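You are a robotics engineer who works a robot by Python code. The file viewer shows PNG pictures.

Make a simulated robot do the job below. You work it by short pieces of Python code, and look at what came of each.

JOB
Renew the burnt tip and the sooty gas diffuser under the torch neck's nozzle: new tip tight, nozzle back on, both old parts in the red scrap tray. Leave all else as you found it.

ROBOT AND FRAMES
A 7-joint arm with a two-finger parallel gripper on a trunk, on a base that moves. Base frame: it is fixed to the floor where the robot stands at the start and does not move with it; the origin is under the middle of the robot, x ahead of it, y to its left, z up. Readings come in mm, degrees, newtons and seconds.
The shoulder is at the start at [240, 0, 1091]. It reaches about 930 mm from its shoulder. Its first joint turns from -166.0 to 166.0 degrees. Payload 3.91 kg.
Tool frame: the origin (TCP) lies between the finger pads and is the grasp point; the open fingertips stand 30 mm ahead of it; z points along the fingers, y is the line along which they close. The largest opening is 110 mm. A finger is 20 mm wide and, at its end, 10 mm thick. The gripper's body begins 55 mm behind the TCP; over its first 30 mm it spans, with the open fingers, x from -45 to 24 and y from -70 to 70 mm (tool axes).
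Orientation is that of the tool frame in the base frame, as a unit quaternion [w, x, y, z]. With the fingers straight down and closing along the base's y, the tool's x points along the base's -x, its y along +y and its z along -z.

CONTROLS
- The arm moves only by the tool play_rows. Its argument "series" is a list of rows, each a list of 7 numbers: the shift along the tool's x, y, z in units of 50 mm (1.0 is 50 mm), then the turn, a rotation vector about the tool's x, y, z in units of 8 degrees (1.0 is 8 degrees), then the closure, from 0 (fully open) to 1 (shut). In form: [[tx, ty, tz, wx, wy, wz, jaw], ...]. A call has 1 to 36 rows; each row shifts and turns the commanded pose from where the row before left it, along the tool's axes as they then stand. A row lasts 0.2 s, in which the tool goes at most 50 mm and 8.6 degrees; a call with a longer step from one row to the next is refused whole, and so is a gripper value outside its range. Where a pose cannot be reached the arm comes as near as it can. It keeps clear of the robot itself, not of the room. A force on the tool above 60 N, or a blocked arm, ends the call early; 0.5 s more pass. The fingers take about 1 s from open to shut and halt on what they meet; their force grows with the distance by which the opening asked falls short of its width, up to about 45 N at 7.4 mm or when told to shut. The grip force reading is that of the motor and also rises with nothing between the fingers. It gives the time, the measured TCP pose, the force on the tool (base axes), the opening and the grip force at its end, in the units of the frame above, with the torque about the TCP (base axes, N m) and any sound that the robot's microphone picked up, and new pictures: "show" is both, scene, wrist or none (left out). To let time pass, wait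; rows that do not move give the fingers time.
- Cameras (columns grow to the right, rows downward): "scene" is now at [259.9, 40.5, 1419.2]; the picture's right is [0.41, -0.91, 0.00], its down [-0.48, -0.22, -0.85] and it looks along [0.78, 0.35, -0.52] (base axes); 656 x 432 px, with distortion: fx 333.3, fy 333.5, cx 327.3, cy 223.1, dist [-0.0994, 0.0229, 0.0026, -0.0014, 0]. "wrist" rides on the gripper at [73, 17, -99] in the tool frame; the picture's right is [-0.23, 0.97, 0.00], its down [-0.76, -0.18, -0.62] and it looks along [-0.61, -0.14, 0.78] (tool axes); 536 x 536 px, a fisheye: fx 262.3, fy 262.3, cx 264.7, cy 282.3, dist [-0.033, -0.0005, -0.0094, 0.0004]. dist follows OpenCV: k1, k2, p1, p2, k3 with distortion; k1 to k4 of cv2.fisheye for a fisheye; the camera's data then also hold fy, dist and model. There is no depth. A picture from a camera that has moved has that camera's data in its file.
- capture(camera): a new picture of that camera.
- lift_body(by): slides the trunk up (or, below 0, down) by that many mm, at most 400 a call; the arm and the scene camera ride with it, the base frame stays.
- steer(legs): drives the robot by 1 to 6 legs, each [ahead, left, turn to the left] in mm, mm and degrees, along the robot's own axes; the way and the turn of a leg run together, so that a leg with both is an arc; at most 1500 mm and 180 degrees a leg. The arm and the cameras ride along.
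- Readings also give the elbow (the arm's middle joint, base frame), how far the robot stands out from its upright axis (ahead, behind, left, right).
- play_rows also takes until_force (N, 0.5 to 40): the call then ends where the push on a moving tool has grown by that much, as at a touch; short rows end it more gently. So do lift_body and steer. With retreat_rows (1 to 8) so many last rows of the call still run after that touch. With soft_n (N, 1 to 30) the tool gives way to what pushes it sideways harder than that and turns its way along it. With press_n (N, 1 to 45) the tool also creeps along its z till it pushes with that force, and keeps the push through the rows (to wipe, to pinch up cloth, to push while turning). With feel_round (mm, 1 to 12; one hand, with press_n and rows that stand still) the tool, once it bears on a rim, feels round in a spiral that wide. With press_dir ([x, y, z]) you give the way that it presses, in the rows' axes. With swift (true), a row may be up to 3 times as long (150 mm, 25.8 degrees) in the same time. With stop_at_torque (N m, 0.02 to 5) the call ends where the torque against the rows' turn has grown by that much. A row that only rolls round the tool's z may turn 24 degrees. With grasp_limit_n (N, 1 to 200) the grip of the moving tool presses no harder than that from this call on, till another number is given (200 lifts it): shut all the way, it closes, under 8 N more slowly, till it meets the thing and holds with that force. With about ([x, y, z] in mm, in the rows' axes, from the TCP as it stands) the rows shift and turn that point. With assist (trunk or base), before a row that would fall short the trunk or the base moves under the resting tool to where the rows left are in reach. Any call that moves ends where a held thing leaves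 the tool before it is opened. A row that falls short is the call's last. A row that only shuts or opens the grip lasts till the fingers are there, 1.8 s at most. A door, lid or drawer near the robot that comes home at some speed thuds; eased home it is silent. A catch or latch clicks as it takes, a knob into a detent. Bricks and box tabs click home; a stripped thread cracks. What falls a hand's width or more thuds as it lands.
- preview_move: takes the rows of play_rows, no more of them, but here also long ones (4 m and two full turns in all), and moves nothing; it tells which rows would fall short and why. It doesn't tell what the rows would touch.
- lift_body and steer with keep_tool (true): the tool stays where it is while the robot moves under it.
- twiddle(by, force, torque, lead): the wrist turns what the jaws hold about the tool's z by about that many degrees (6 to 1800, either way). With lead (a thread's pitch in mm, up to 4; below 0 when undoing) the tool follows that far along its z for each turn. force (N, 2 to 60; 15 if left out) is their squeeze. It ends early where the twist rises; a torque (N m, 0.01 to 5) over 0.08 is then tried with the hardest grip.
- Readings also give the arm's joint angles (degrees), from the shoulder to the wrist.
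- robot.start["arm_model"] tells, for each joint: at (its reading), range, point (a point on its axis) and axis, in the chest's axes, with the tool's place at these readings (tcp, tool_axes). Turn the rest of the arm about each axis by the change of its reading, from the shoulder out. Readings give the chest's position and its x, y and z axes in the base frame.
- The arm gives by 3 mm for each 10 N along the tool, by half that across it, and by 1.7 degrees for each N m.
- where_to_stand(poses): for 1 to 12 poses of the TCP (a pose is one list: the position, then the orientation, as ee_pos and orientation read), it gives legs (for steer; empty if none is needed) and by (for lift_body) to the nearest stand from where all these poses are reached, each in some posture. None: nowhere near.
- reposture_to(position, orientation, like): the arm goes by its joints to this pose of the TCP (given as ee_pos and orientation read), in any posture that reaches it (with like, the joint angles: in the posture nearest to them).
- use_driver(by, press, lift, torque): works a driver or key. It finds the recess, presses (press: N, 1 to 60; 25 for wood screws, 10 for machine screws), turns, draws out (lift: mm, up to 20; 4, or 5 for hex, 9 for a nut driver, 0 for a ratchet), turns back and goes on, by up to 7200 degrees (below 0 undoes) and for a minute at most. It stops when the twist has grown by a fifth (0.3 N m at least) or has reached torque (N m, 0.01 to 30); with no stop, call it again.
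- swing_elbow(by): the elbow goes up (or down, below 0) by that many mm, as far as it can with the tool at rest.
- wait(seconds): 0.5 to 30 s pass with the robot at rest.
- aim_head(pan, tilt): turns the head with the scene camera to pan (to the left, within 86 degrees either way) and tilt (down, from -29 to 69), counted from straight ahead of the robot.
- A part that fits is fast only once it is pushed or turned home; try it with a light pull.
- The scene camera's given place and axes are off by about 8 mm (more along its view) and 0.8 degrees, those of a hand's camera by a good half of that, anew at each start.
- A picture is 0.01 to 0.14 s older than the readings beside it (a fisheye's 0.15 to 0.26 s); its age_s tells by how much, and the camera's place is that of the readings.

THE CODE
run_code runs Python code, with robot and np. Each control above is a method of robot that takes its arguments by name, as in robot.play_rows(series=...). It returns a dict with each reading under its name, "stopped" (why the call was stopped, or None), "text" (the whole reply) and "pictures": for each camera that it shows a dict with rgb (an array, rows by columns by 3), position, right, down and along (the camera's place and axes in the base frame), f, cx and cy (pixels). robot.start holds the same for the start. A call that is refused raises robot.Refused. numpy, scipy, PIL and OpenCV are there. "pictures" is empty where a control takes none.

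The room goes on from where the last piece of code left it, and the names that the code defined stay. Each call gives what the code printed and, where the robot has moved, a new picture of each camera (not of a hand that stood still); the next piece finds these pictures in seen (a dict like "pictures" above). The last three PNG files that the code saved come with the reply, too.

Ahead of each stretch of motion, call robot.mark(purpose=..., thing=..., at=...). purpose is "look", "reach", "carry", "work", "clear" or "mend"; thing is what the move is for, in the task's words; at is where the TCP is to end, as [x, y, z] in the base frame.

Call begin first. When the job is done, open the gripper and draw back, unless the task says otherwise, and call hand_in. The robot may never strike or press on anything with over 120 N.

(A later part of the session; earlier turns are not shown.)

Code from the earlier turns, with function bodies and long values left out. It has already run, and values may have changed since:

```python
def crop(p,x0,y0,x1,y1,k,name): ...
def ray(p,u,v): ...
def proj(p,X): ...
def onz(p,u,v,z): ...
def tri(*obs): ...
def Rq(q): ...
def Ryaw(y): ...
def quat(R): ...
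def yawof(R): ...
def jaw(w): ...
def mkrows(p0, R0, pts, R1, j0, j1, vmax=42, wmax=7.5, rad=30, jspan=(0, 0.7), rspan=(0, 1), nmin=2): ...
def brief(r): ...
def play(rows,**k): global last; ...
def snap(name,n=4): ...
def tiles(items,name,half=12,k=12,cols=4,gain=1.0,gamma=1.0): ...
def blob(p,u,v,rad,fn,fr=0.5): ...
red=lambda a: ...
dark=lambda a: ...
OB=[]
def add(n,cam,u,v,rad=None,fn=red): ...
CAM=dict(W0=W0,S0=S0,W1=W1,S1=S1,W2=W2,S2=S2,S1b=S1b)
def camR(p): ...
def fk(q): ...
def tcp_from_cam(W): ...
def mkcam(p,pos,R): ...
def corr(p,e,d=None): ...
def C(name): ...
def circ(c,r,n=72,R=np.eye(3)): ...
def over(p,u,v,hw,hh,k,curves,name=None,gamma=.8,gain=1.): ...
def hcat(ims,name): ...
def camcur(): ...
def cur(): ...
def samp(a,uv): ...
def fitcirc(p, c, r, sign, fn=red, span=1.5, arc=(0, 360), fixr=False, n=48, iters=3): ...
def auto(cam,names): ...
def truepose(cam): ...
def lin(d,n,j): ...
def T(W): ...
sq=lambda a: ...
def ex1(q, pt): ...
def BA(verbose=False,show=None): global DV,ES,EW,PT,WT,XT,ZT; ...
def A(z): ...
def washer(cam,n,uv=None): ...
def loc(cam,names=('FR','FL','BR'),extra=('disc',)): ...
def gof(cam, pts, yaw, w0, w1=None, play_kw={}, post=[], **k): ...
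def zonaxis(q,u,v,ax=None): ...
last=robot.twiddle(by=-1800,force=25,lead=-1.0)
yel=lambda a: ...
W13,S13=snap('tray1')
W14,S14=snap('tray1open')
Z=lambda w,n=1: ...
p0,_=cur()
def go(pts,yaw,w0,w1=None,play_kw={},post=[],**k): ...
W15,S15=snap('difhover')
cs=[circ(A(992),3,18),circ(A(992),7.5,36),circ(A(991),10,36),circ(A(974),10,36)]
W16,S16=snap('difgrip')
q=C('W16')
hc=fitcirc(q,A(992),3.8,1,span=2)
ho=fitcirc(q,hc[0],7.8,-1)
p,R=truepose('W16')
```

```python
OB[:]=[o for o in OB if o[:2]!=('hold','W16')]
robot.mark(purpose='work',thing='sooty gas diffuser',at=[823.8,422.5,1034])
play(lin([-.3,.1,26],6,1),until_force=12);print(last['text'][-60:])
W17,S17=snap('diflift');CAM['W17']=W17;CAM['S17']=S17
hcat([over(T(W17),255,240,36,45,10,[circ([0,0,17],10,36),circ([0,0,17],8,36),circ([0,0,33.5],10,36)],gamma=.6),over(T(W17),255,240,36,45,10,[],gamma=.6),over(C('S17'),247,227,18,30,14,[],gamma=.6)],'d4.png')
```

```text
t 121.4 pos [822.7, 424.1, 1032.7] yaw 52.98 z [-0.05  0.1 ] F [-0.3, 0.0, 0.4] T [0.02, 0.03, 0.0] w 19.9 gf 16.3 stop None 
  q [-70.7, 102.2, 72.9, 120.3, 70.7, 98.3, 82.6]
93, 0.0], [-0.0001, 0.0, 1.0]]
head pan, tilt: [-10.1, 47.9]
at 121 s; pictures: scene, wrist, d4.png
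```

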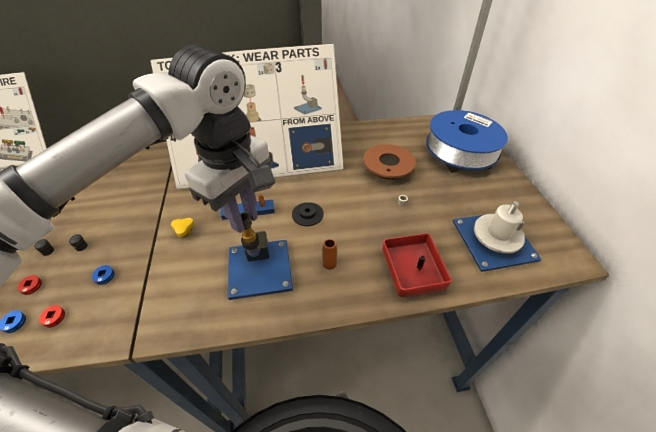

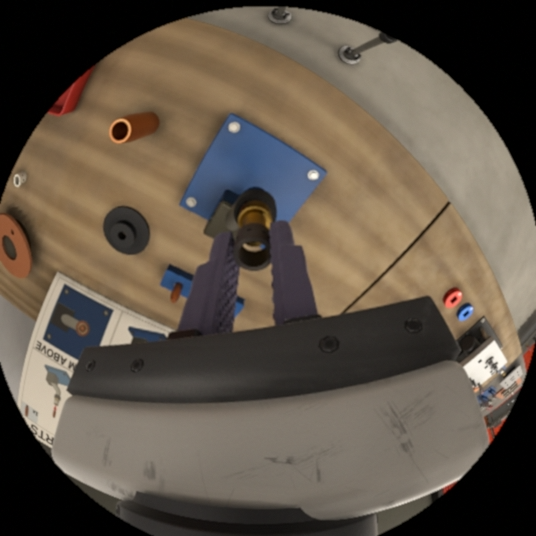

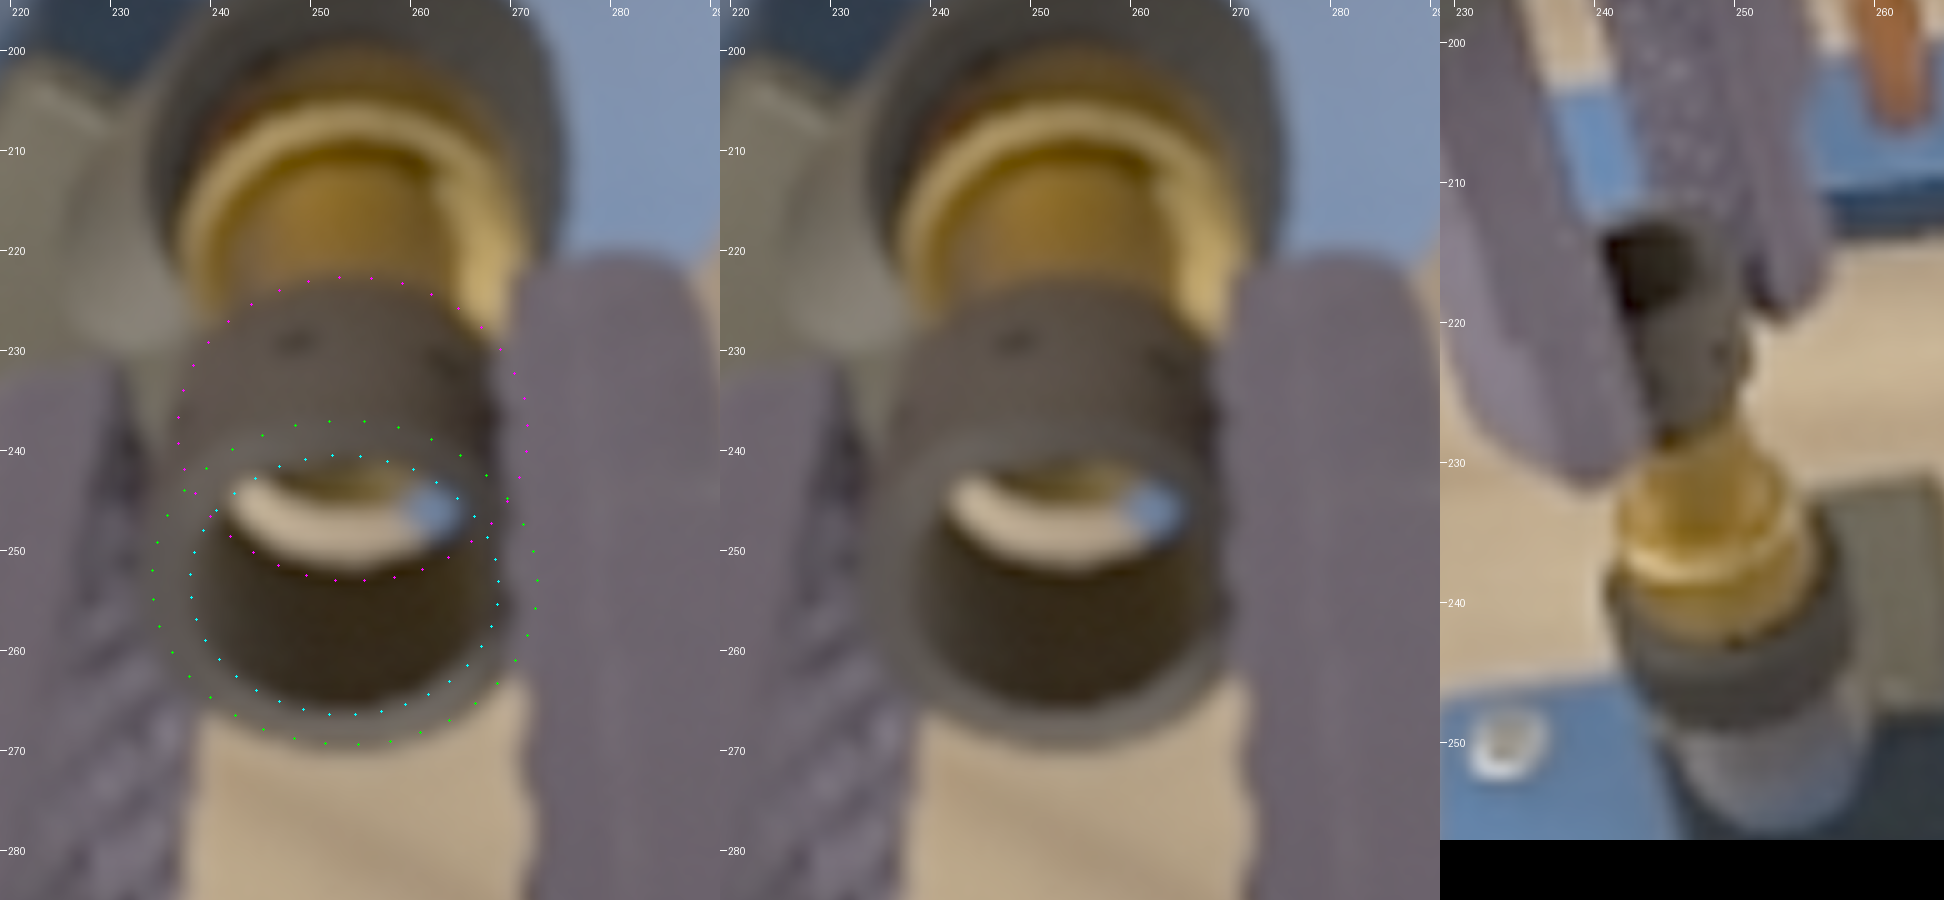

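```python
robot.mark(purpose='carry',thing='sooty gas diffuser',at=[852,126,886])
p0,_=cur()
go([[p0[0],p0[1],1052],[852,126,1010],[852,126,886]],10,0,rad=[15,90],rspan=(0.05,0.85),vmax=40)
robot.mark(purpose='clear',thing='sooty gas diffuser',at=[852,126,886])
play(Z(30,2))
W18,S18=snap('tray2open');CAM['W18']=W18
q=C('W13');c,rr,e,n=fitcirc(q,onz(q,42.5,272,862),8,1,span=3);print(c,rr,e,n,PT['dif'])
```

```text
t 124.4 pos [851.6, 127.2, 887.4] yaw 9.76 z [-0.09 -0.24] F [0.1, 0.2, -0.6] T [0.04, 0.0, -0.01] w 19.9 gf 15.4 stop None 
  q [-25.0, 95.9, 93.3, 115.7, 86.0, 84.2, 88.2]
  n 13 cam-tcp [850.8  124.98 886.88] yaw 9.95 [-0.1  -0.25] err [-1.2  -1.02  0.88]
t 125.4 pos [851.6, 127.1, 887.5] yaw 9.76 z [-0.09 -0.24] F [-0.5, -0.1, -1.1] T [-0.02, -0.01, 0.01] w 30.2 gf 0.1 stop None 
  q [-24.9, 95.9, 93.2, 115.7, 86.0, 84.2, 88.2]
[1018.16  108.99  862.  ] 7.263490993515999 0.21489673567283687 48 [1012.87  108.1   863.44]
at 125 s; pictures: scene, wrist
```

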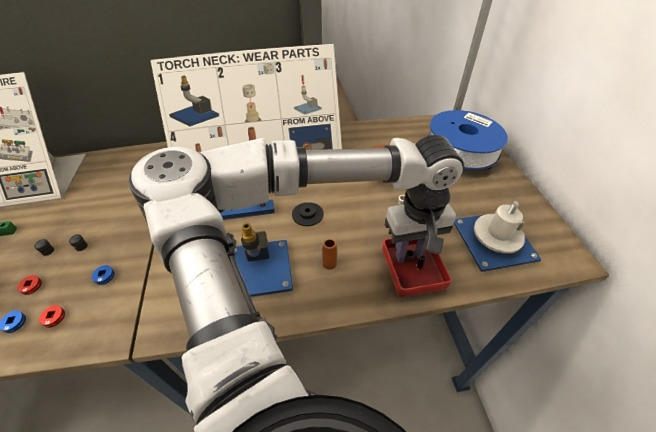

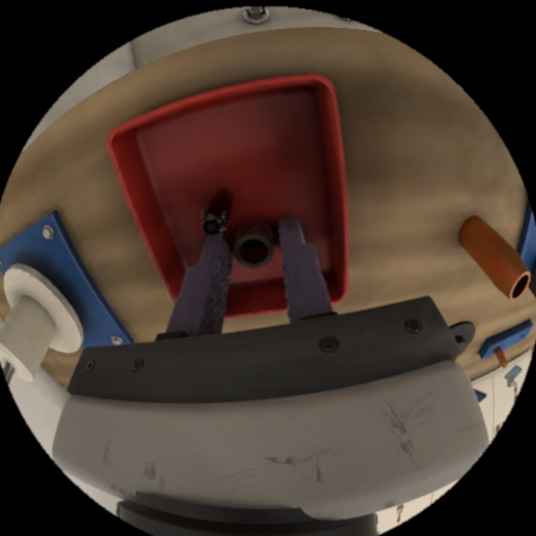

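```python
add('dif','W13',*proj(q,c)[0]);BA(show=['dif'])
D=PT['dif']
robot.mark(purpose='reach',thing='new gas diffuser',at=[float(D[0]),float(D[1]),902])
p0,_=cur()
go([[p0[0],p0[1],955],[D[0],D[1],955],[D[0],D[1],902]],10,30,36,rad=[35,40],vmax=36,jspan=(.35,1),post=Z(36))
W19,S19=snap('newdifhover');CAM['W19']=W19;CAM['S19']=S19
q=C('W19');c,rr,e,n=fitcirc(q,D,8,1,span=3);print(c,rr,e,n)
hcat([over(q,255,232,36,40,10,[circ(D,8,36),circ(D,10,36),circ(D-[0,0,16.5],10,36)],gamma=1),over(q,255,232,36,40,10,[],gamma=1.2)],'d5.png')
```

```text
EW [ 4.78  0.36  2.27 -0.31  0.46  0.04] [0.23 0.65 0.86 0.08 0.08 0.08] cam in tool [ 70.32  21.24 -97.44]
dif [1013.37  108.22  863.91] [0.99 0.56 1.33]
t 127.8 pos [1013.9, 110.1, 902.5] yaw 9.76 z [0.1  0.12] F [0.4, -0.6, 0.6] T [-0.01, 0.0, 0.03] w 36.0 gf 0.1 stop None 
  q [-11.4, 95.0, 93.5, 78.9, 84.6, 87.6, 111.3]
  n 11 cam-tcp [1012.81  108.23  900.12] yaw 9.84 [0.02 0.1 ] err [-0.55  0.01 -1.88]
[1011.48  107.29  863.91] 7.380465252346035 0.1011054878374139 48
at 128 s; pictures: scene, wrist, d5.png
```

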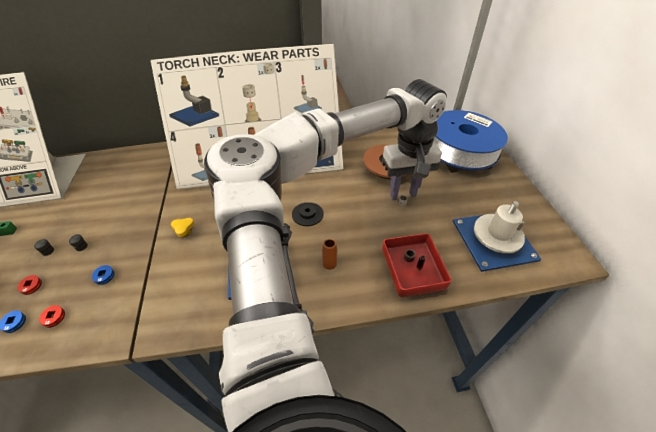

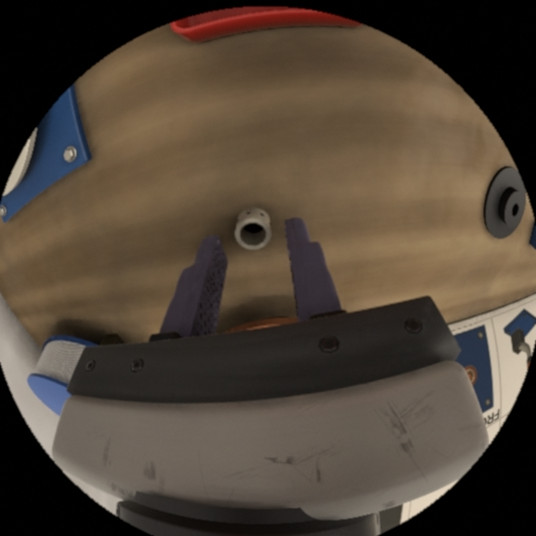

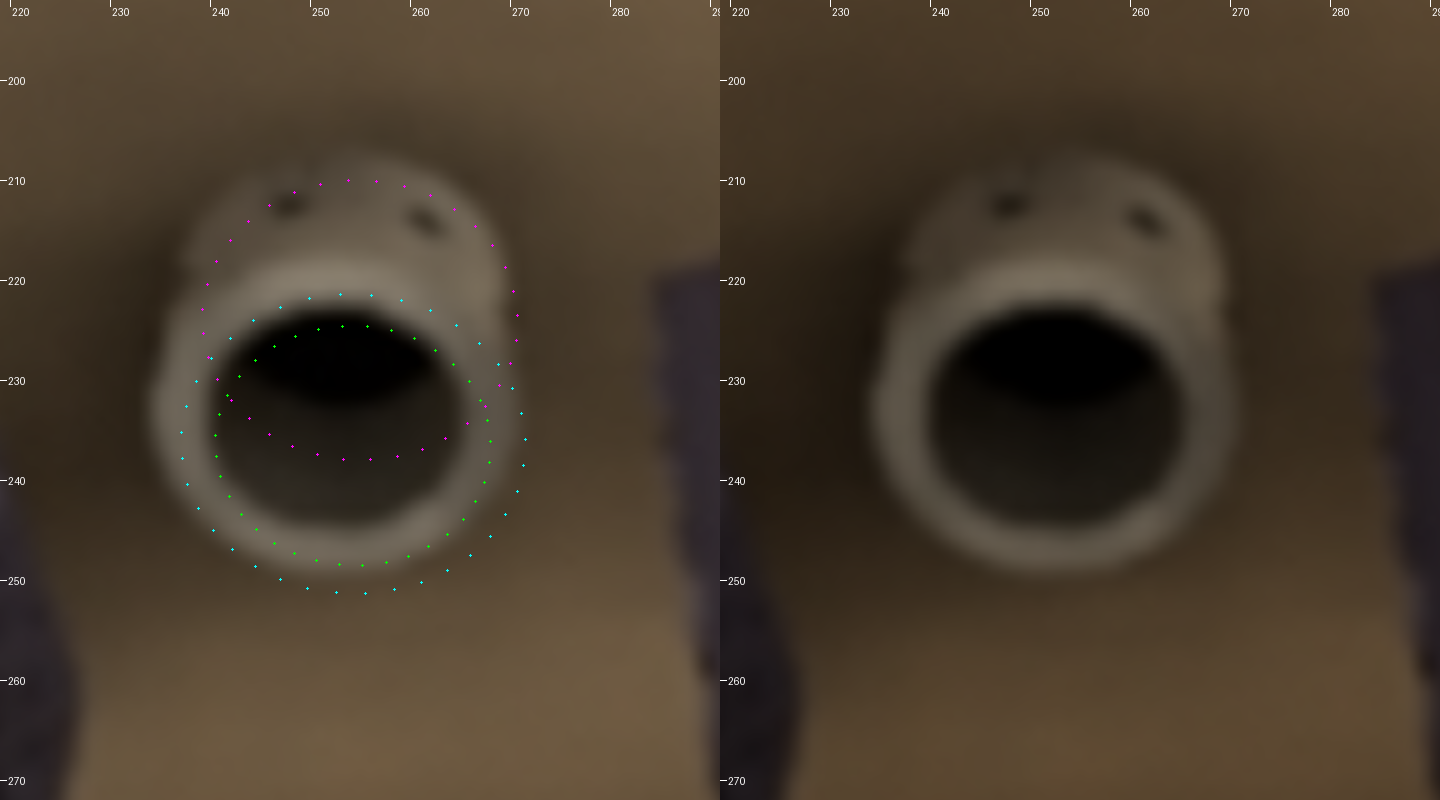

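```python
q=T(W19);c,rr,e,n=fitcirc(q,onz(q,252.5,233.5,38.6),7.6,1,span=2);co=fitcirc(q,c,10.5,-1,fn=lambda a:a[...,2],arc=(70,290));print(c,rr,e,co)
def gorel(dt,yaw,w0,w1=None,**k):
    # target given in the tool frame as it stands
    p0,R0=cur();p0=(p0+np.array(last['ee_pos']))/2
    return go([p0+R0@np.array(dt,float)],yaw,w0,w1,**k)
robot.mark(purpose='reach',thing='new gas diffuser',at=[1013,108,879.3])
gorel([c[0],c[1],22.2],9.9,36,vmax=12,post=[[0,0,0,0,0,0,1]]*3)
W20,S20=snap('newdifgrip');CAM['W20']=W20
q=T(W20)
for z in(15,16.4,18): print(fitcirc(q,onz(q,253,254,z),7.6,1,span=2))
cs=[circ([0,0,17],10,36),circ([0,0,17],8,36),circ([0,0,33.5],10,36)]
hcat([over(q,255,240,36,45,10,cs,gamma=.8),over(q,255,240,36,45,10,[],gamma=.8)],'d6.png')
```

```text
[ 0.29 -1.14 38.6 ] 7.515172290233265 0.10162944334589294 (array([ 0.71, -1.07, 38.6 ]), np.float64(10.776547035300107), 0.18650638045558565, 48)
t 130.8 pos [1014.7, 106.6, 880.3] yaw 9.76 z [0.11 0.01] F [-0.1, 1.0, 2.7] T [0.0, 0.03, 0.02] w 19.9 gf 16.2 stop None 
  q [-11.0, 93.4, 94.8, 78.6, 85.8, 86.0, 111.2]
  n 7 cam-tcp [1013.57  105.41  879.32] yaw 9.80 [0.17 0.06] err [ 0.29 -2.62  0.21]
(array([ 1.01, -0.04, 15.  ]), np.float64(7.485629198526436), 0.2784749851466934, 45)
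(array([ 0.15, -0.3 , 16.4 ]), np.float64(7.578706423315697), 0.28070359398779227, 45)
(array([-0.84, -0.59, 18.  ]), np.float64(7.686016994205581), 0.2860764648986208, 45)
at 131 s; pictures: scene, wrist, d6.png
```

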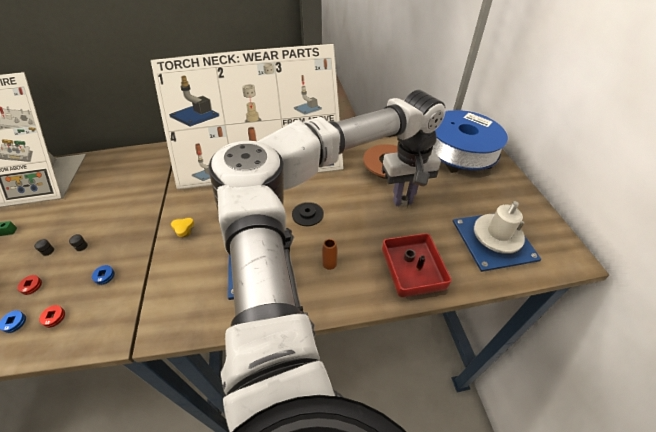

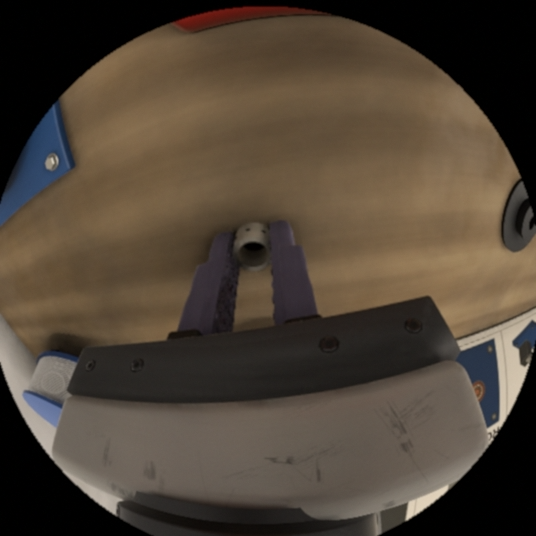

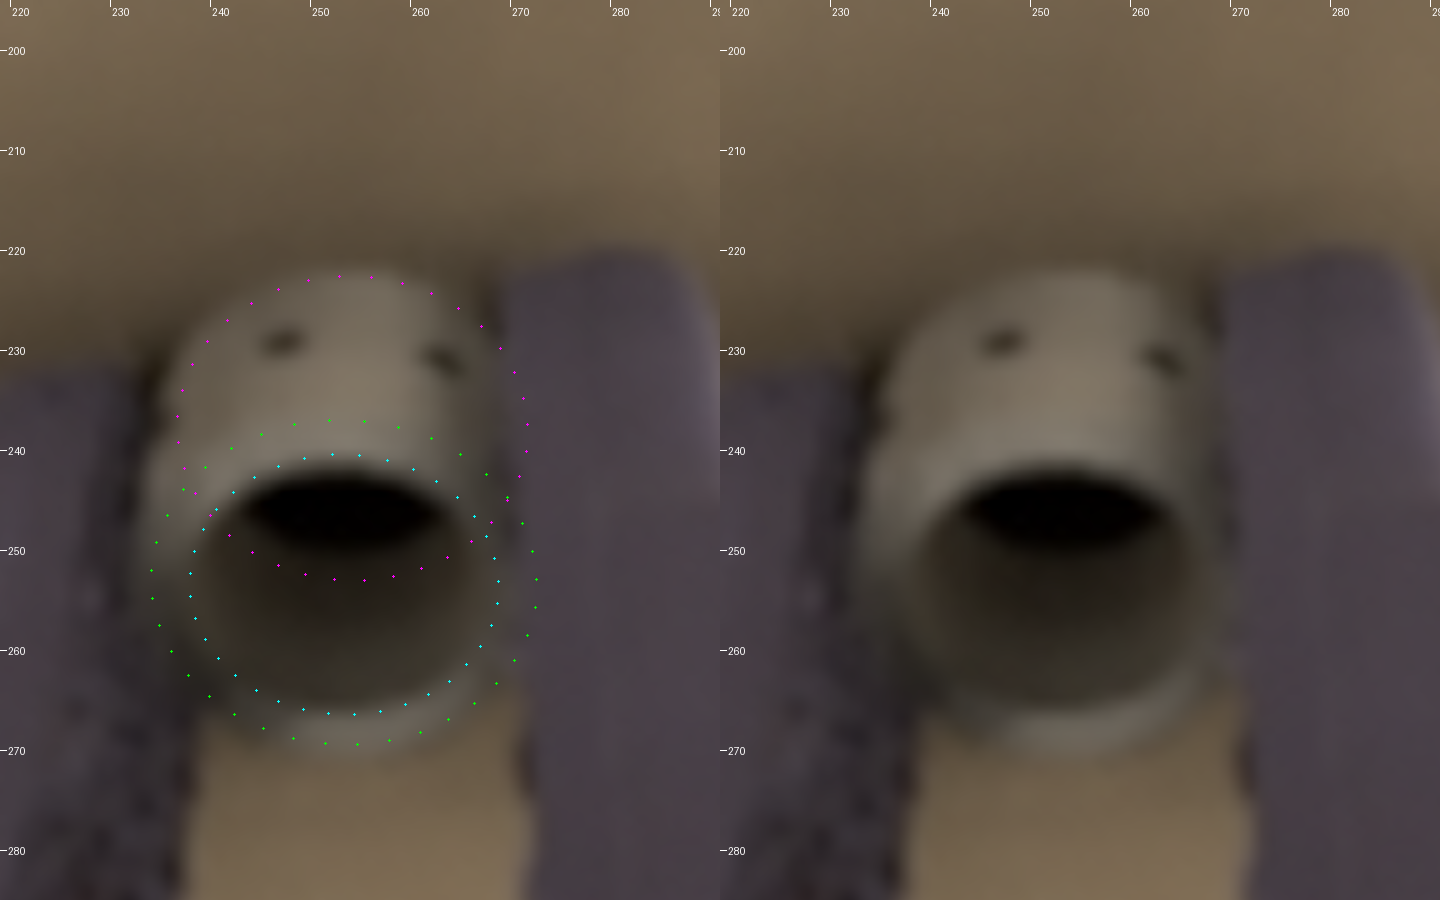

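```python
AX=np.array([823.8,422.45])
robot.mark(purpose='carry',thing='new gas diffuser',at=[823.8,422.5,1031])
p0,_=cur()
go([[p0[0],p0[1],1020],A(1085),A(1031)],53,0,rad=[110,40],rspan=(0.1,0.85),vmax=42,post=Z(0,2))
W21,S21=snap('newdifover');CAM['W21']=W21;CAM['S21']=S21
def loc2(cam,names=('FR','FL','BR'),extra=('disc',),noz=True):
    loc(cam,names,extra)
    if noz:
        q=C(cam);c,rr,e,n=fitcirc(q,PT['noz2'],8.5,1,fn=sq,span=2.5);add('noz2',cam,*proj(q,c)[0])
for c_ in('W15','W16','W17','W21'): loc2(c_)
CAM['W17']=dict(W17);CAM['W17']['position']=W17['position']+[0,0,-3]
OB[:]=[o for o in OB if o[1]!='W17']
BA(show=['noz'])
for c_ in('W15','W16','W21'):
    p,R=truepose(c_);print(c_,p,np.degrees(R[:2,2]),'ring foot',p+R@[0,0,33.5],R.T@(A(992)-p))
for c_ in('W15','W16'): print(fitcirc(C(c_),A(992),4,1,span=2))
hcat([over(T(W),255,235,30,45,10,cs,gamma=.8) for W in(W17,W21)]+[over(C('W21'),255,235,30,45,10,[circ(A(974),11.5,36),circ(A(974),7.7,36),circ(A(992),7.7,36)],gamma=.8)],'d7.png')
```

```text
t 134.3 pos [823.1, 422.3, 1031.5] yaw 53.33 z [ 0.05 -0.1 ] F [0.0, 0.5, -0.6] T [0.03, 0.02, -0.01] w 19.9 gf 15.5 stop None 
  q [-70.9, 102.3, 73.2, 120.4, 70.6, 97.6, 82.4]
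  n 17 cam-tcp [ 822.63  422.21 1030.99] yaw 53.28 [ 0.03 -0.29] err [-1.17 -0.24 -0.01]
FR [-0.02 -0.08  0.  ] 5.77 0.11 36
FL [-0.05 -0.18  0.  ] 5.67 0.10 36
BR [ 0.22 -0.01  0.  ] 5.83 0.09 36
FR [-0.07  0.02  0.  ] 5.75 0.10 36
FL [ 0.05 -0.04  0.  ] 5.74 0.08 36
BR [0.27 0.02 0.  ] 5.86 0.09 36
FR [ 0.76 -0.15  0.  ] 5.80 0.12 36
FL [0.82 0.62 0.  ] 5.89 0.08 36
BR [1.9  0.04 0.  ] 5.97 0.05 36
FR [-0.12  0.69  0.  ] 5.76 0.13 36
FL [0.03 0.52 0.  ] 5.77 0.13 36
BR [-0.2  0.9  0. ] 5.81 0.10 36
EW [ 4.8   0.33  2.25 -0.31  0.44  0.03] [0.23 0.65 0.86 0.08 0.08 0.08] cam in tool [ 70.35  21.27 -97.45]
noz [ 823.72  422.48 1026.88] [0.42 0.41 1.17]
W15 [ 823.88  422.9  1025.62] [-0.06  0.04] ring foot [823.85 422.92 992.12] [ 0.4  -0.25 33.62]
W16 [ 824.29  422.32 1007.49] [-0.3   0.05] ring foot [824.11 422.35 973.99] [ 0.15  0.39 15.49]
W21 [ 822.61  421.64 1031.32] [ 0.04 -0.33] ring foot [822.63 421.45 997.82] [-1.53 -0.31 39.32]
(array([823.83, 422.46, 992.  ]), np.float64(3.9944868728620757), 0.059254247542634454, 48)
(array([824.17, 422.75, 992.  ]), np.float64(3.9816933586883025), 0.06405354917060166, 48)
at 134 s; pictures: scene, wrist, d7.png
```

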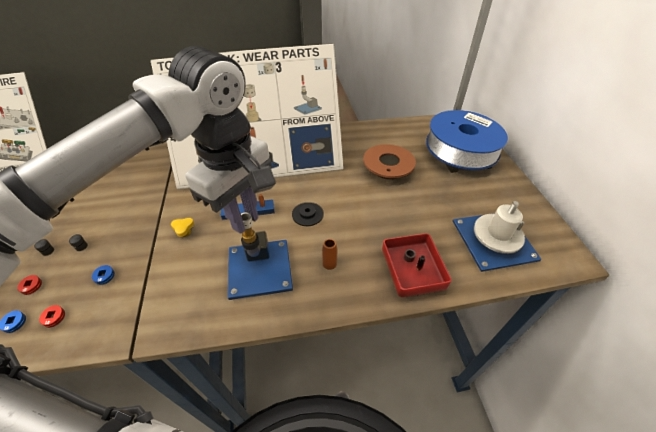

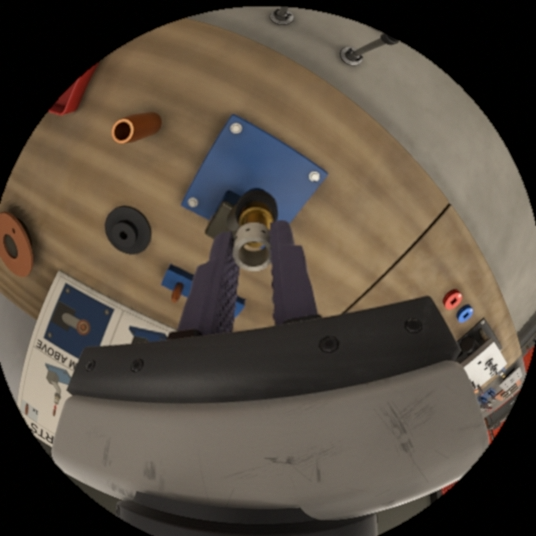

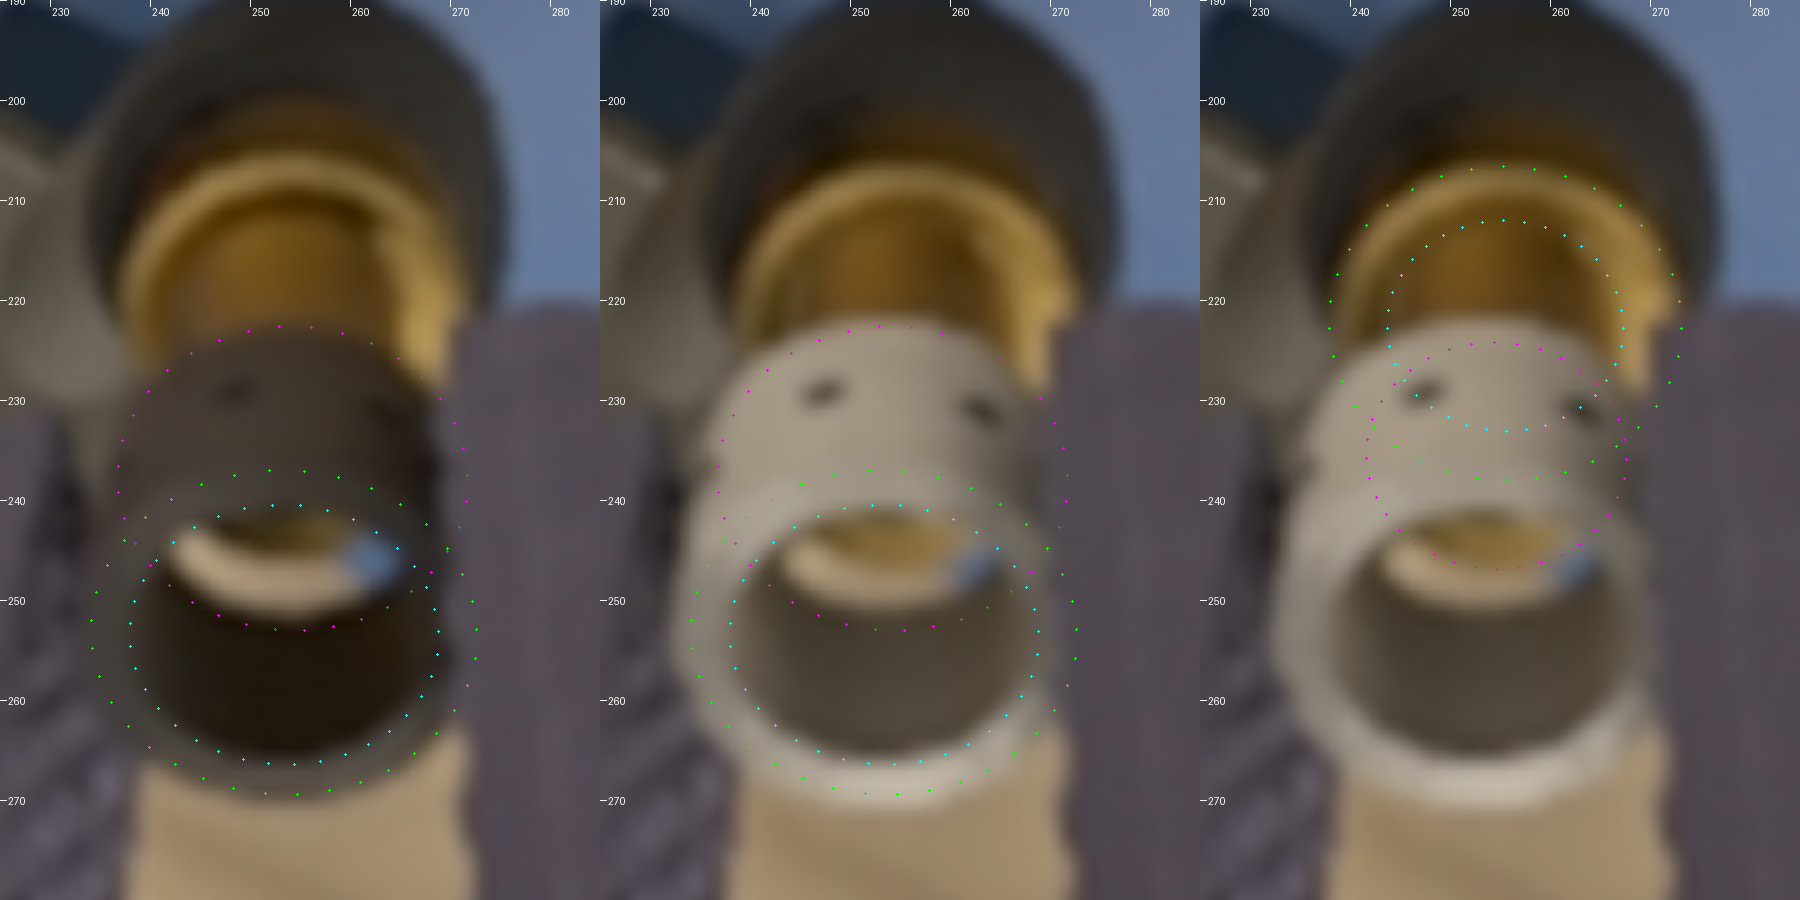

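```python
robot.mark(purpose='carry',thing='new gas diffuser',at=[824,422.5,1007.5])
play(lin([1.4,.95,-2],1,1)+lin([0,0,-7],4,1)+lin([0,0,-17],6,1),until_force=4);print(last['text'][-60:])
W22,S22=snap('newdifon');CAM['W22']=W22;CAM['S22']=S22
print(camcur()[0])
hcat([over(T(W),255,235,30,45,10,cs,gamma=.8) for W in(W16,W22)],'d8.png')
```

```text
t 136.8 pos [824.9, 424.0, 1014.4] yaw 53.34 z [ 0.15 -0.05] F [0.1, -0.5, 0.4] T [-0.01, 0.0, 0.0] w 19.9 gf 15.7 stop stopped in row 10: the force on the tool changed by as much as was asked; the commanded pose now lies on the row's line, as far along as the tool got 
  q [-70.9, 101.1, 75.2, 121.1, 72.7, 96.4, 82.4]
ose now lies on the row's line, as far along as the tool got
[ 823.29  424.22 1014.33]
at 137 s; pictures: scene, wrist, d8.png
```

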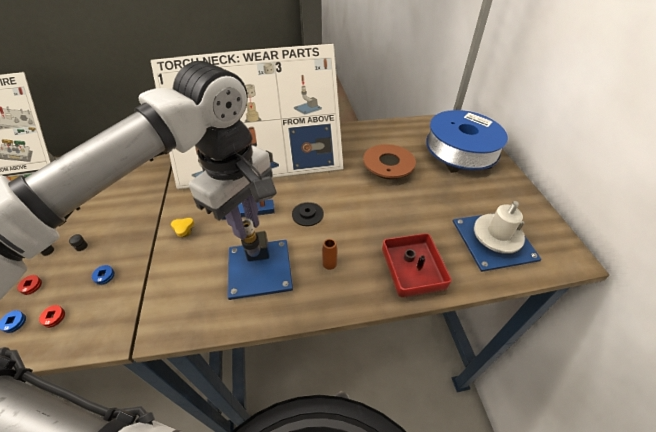

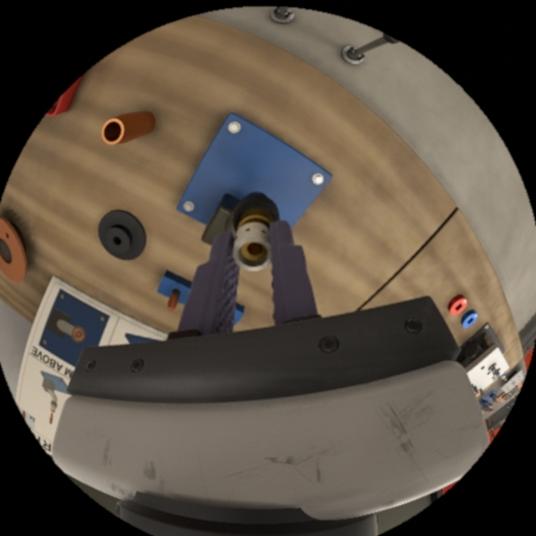

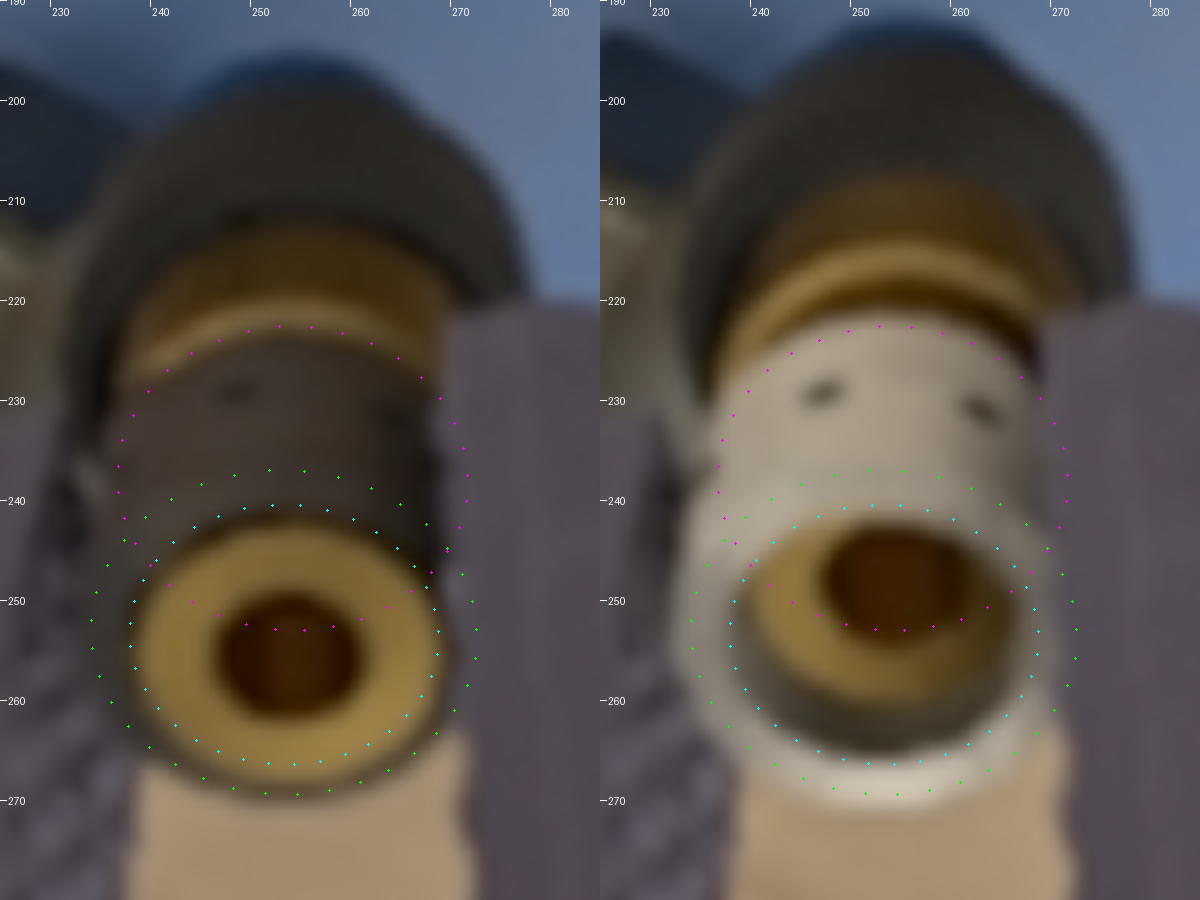

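```python
robot.mark(purpose='work',thing='new gas diffuser',at=[824,422.5,1007.3])
play(lin([0,0,-9],6,1)+Z(0,2),until_force=10);print(last['text'])
W23,S23=snap('newdifon2');CAM['W23']=W23;CAM['S23']=S23
print(camcur()[0])
hcat([over(T(W),255,235,30,45,10,cs,gamma=.8) for W in(W16,W23)],'d9.png')
```

```text
t 138.3 pos [823.2, 423.7, 1013.4] yaw 53.23 z [ 0.21 -0.15] F [0.2, 0.1, -0.2] T [0.03, -0.01, 0.01] w 19.9 gf 16.0 stop stopped in row 5: the force on the tool changed by as much as was asked; the commanded pose now lies on the row's line, as far along as the tool got 
  q [-71.0, 101.1, 75.2, 121.4, 72.8, 96.3, 82.4]
clock: 138.3
ee_pos: [823.2, 423.7, 1013.4]
orientation: [0.001, -0.448, 0.894, -0.002]
wrist_force: [0.2, 0.1, -0.2]
torque: [0.03, -0.01, 0.01]
grip_width: 19.9
gripper_force: 16.0
joint angles: [-71.0, 101.1, 75.2, 121.4, 72.8, 96.3, 82.4]
elbow: [548.3, 649.7, 1168.1]
joints allow a turn about the tool's z of: [90.0, -120.0]
trunk travel left (down, up): [-604.0, 78.0]
robot x, y, heading: [211.7, 272.1, 8.4]
stands out: [686.0, 340.0, 391.0, 340.0]
chest position: [348.2, 296.0, 1088.9]
chest axes: [[0.9893, 0.1462, -0.0001], [-0.1462, 0.9893, 0.0], [0.0001, 0.0001, 1.0]]
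head pan, tilt: [-10.1, 47.9]
stopped in row 5: the force on the tool changed by as much as was asked; the commanded pose now lies on the row's line, as far along as the tool got
[ 824.24  422.93 1013.97]
at 138 s; pictures: scene, wrist, d9.png
```

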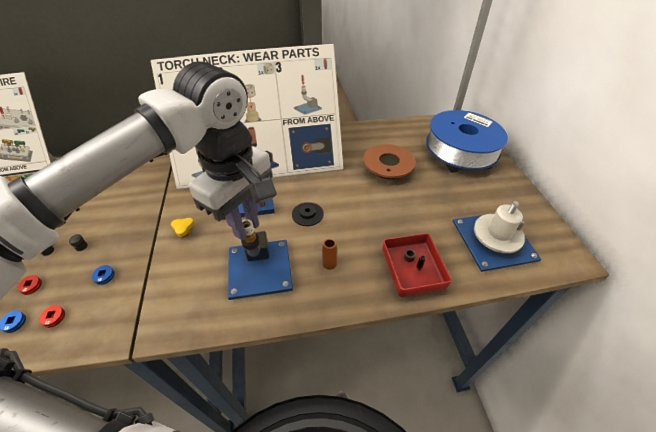

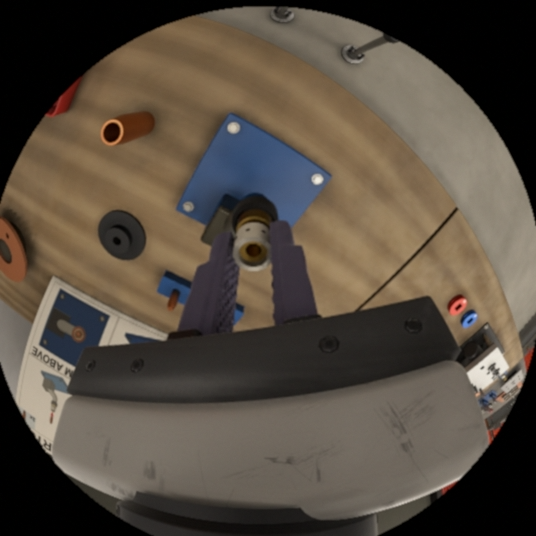

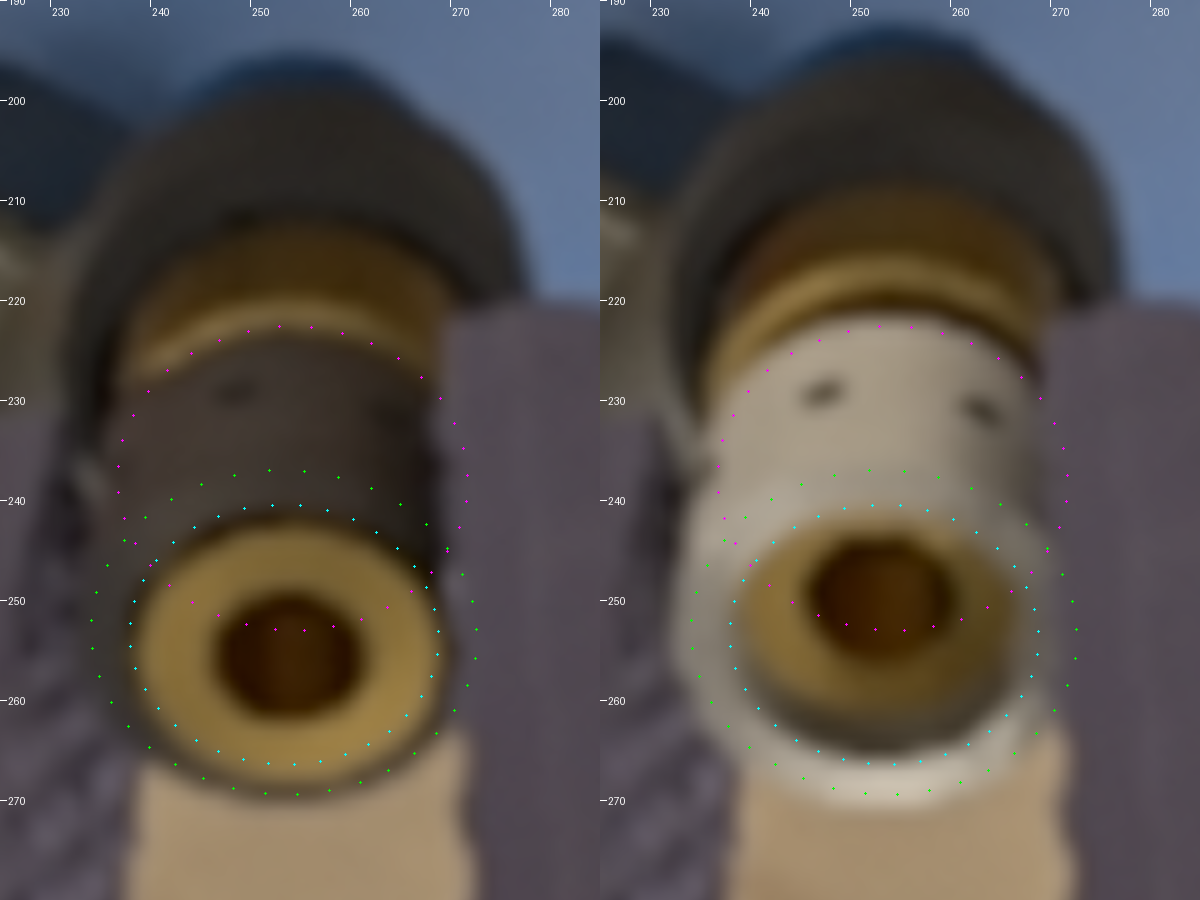

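```python
CAM['S18']=S18
hcat([over(C('S18'),249,235,16,22,20,[],gamma=.8),over(C('S18'),250,103,18,26,16,[],gamma=1.3),over(T(W17),255,222,28,26,14,[],gamma=.7)],'e1.png')
loc2('W22');loc2('W23');BA(show=['noz'])
for c_ in('W16','W22','W23'):
    p,R=truepose(c_);print(c_,p,np.degrees(R[:2,2]),'ring foot',p+R@[0,0,33.5],R.T@(A(992)-p))
hcat([over(C('W13'),47,268,20,20,14,[],gamma=.9),over(T(W18),255,245,26,26,11,[],gamma=.5),over(C('S1'),596,382,14,14,20,[],gamma=1)],'e2.png')
```

```text
FR [-1.31  1.69  0.  ] 5.78 0.07 36
FL [-1.25  1.93  0.  ] 5.71 0.14 36
BR [-0.93  1.75  0.  ] 5.76 0.08 36
FR [0.52 0.43 0.  ] 5.75 0.09 36
FL [0.49 0.68 0.  ] 5.81 0.10 36
BR [0.58 0.5  0.  ] 5.80 0.11 36
EW [ 4.81  0.31  2.22 -0.32  0.44  0.02] [0.23 0.65 0.86 0.08 0.08 0.08] cam in tool [ 70.38  21.29 -97.46]
noz [ 823.69  422.59 1026.88] [0.42 0.4  1.17]
W16 [ 824.25  422.43 1007.52] [-0.3   0.06] ring foot [824.08 422.47 974.02] [ 0.22  0.3  15.52]
W22 [ 824.31  422.98 1014.04] [ 0.13 -0.28] ring foot [824.38 422.82 980.54] [ 0.68  0.19 22.05]
W23 [ 823.76  422.67 1013.83] [ 0.11 -0.1 ] ring foot [823.83 422.61 980.33] [ 0.15 -0.11 21.83]
at 138 s; pictures: e1.png, e2.png
```

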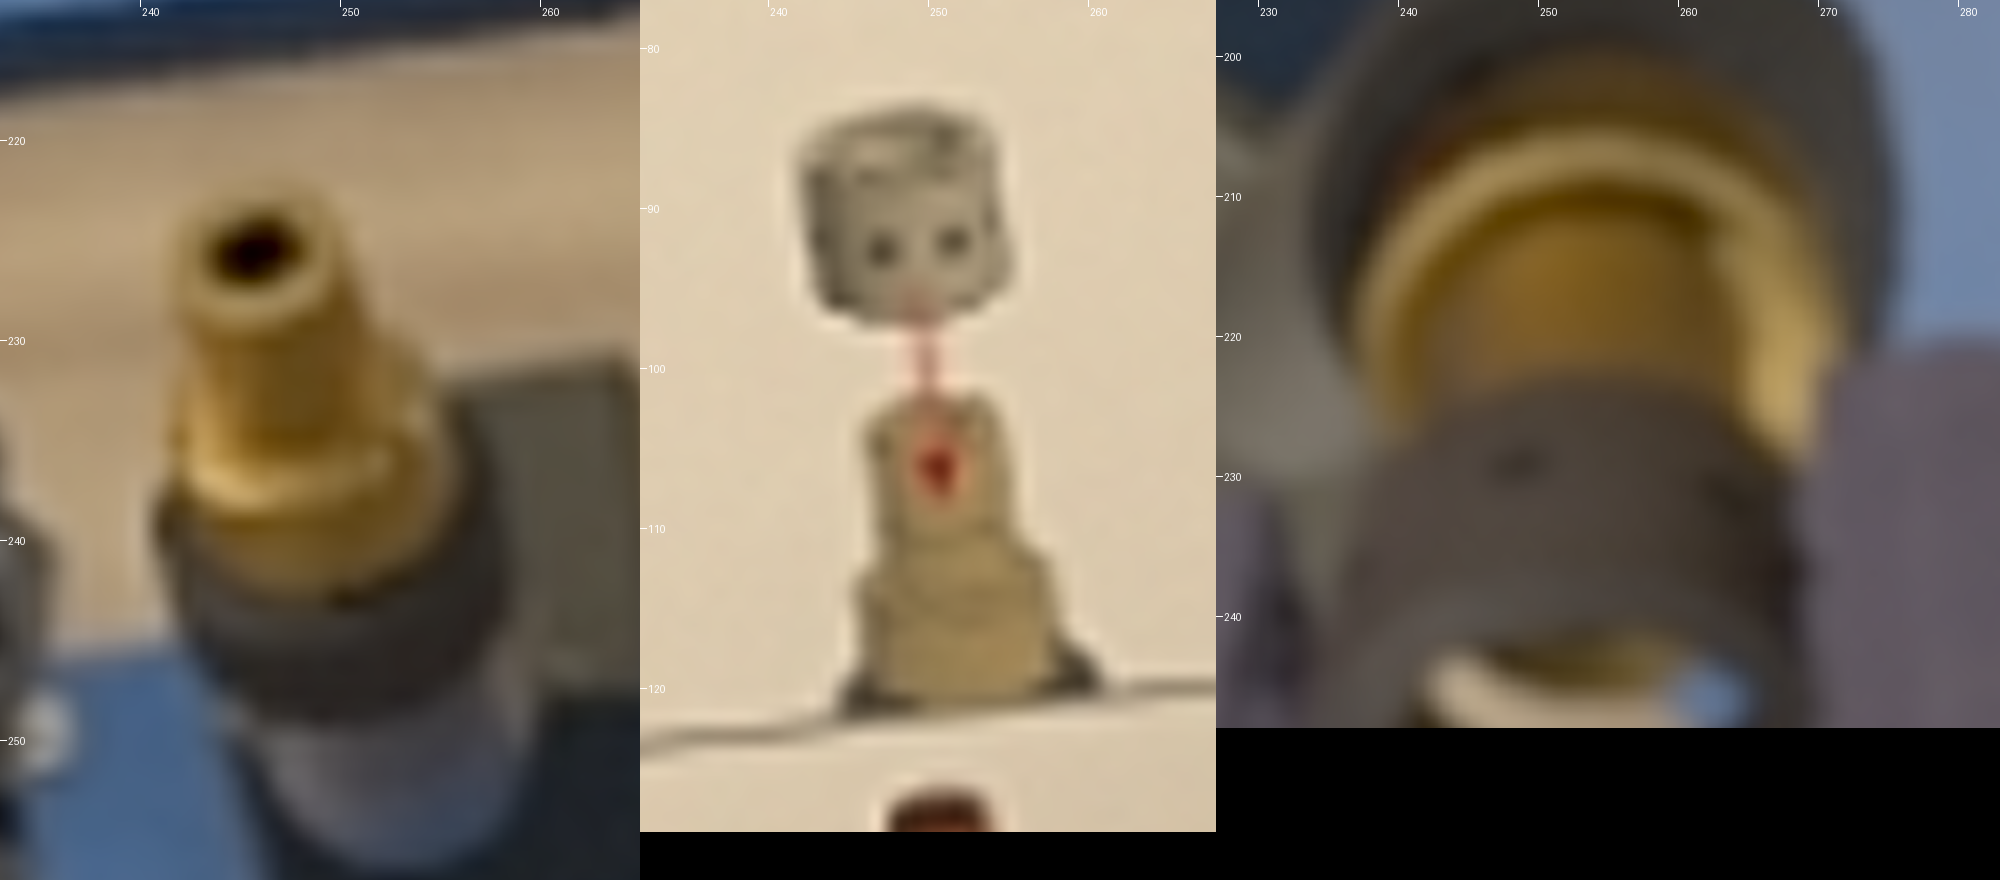

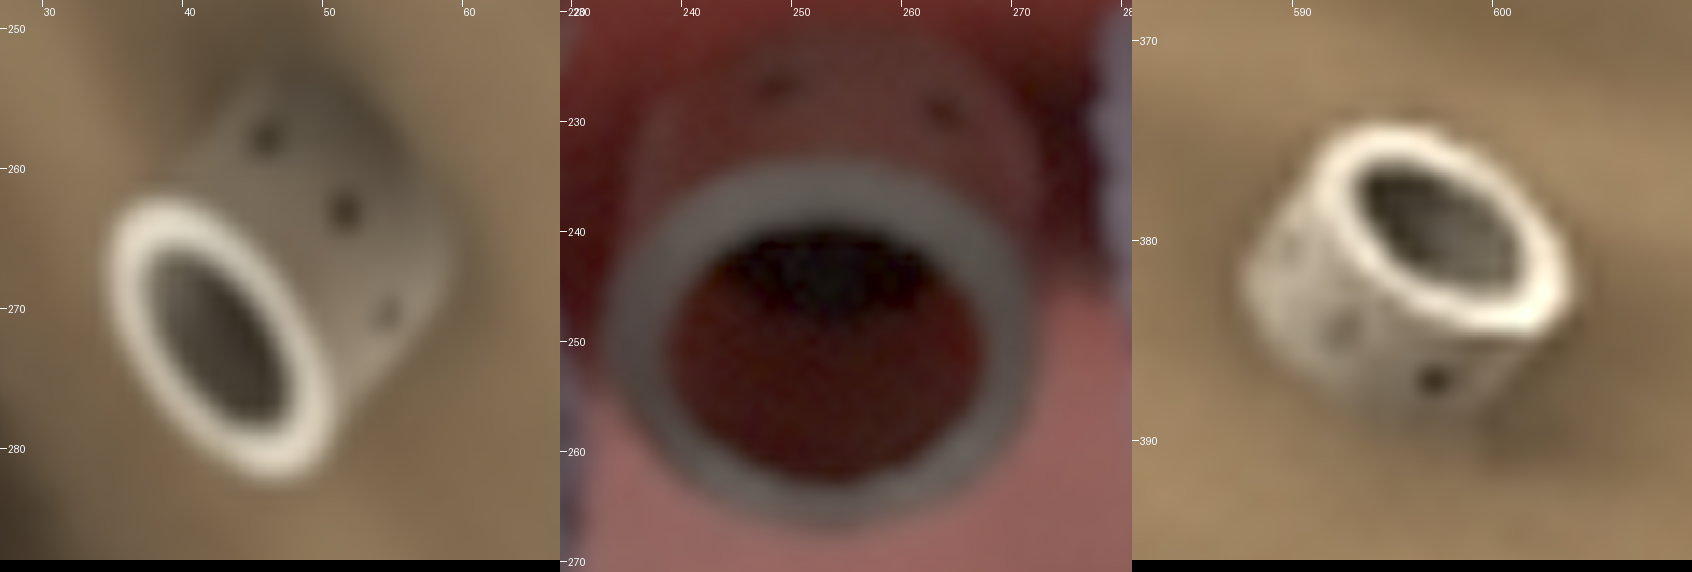

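```python
robot.mark(purpose='work',thing='new gas diffuser',at=[823.8,422.5,1007.3])
play(Z(0,6),press_n=14,feel_round=1.5,grasp_limit_n=30);print(last['text'])
W24,S24=snap('newdifon3');CAM['W24']=W24;CAM['S24']=S24
print(camcur()[0])
hcat([over(T(W),255,235,30,45,10,cs,gamma=.8) for W in(W16,W24)],'e3.png')
```

```text
t 155.7 pos [824.4, 424.7, 1007.3] yaw 52.72 z [ 0.1  -0.21] F [-0.1, 1.0, 8.6] T [-0.06, -0.07, 0.0] w 19.8 gf 26.6 stop None 
  q [-70.9, 100.4, 75.9, 121.6, 73.6, 96.1, 82.8]
clock: 155.7
ee_pos: [824.4, 424.7, 1007.3]
orientation: [0.0, -0.444, 0.896, -0.002]
wrist_force: [-0.1, 1.0, 8.6]
mean force: [1.43, 1.06, 7.7]
torque: [-0.06, -0.07, 0.0]
grip_width: 19.8
gripper_force: 26.6
joint angles: [-70.9, 100.4, 75.9, 121.6, 73.6, 96.1, 82.8]
elbow: [547.2, 651.2, 1162.0]
joints allow a turn about the tool's z of: [90.0, -130.0]
the tool went since the first touch: [-0.2, 0.3, -0.1]
trunk travel left (down, up): [-604.0, 78.0]
robot x, y, heading: [211.6, 272.1, 8.4]
stands out: [686.0, 340.0, 391.0, 340.0]
chest position: [347.6, 295.8, 1089.0]
chest axes: [[0.9892, 0.1462, 0.0006], [-0.1462, 0.9892, 0.0], [-0.0006, -0.0001, 1.0]]
head pan, tilt: [-10.1, 47.9]
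[ 823.54  423.42 1007.4 ]
at 156 s; pictures: scene, wrist, e3.png
```

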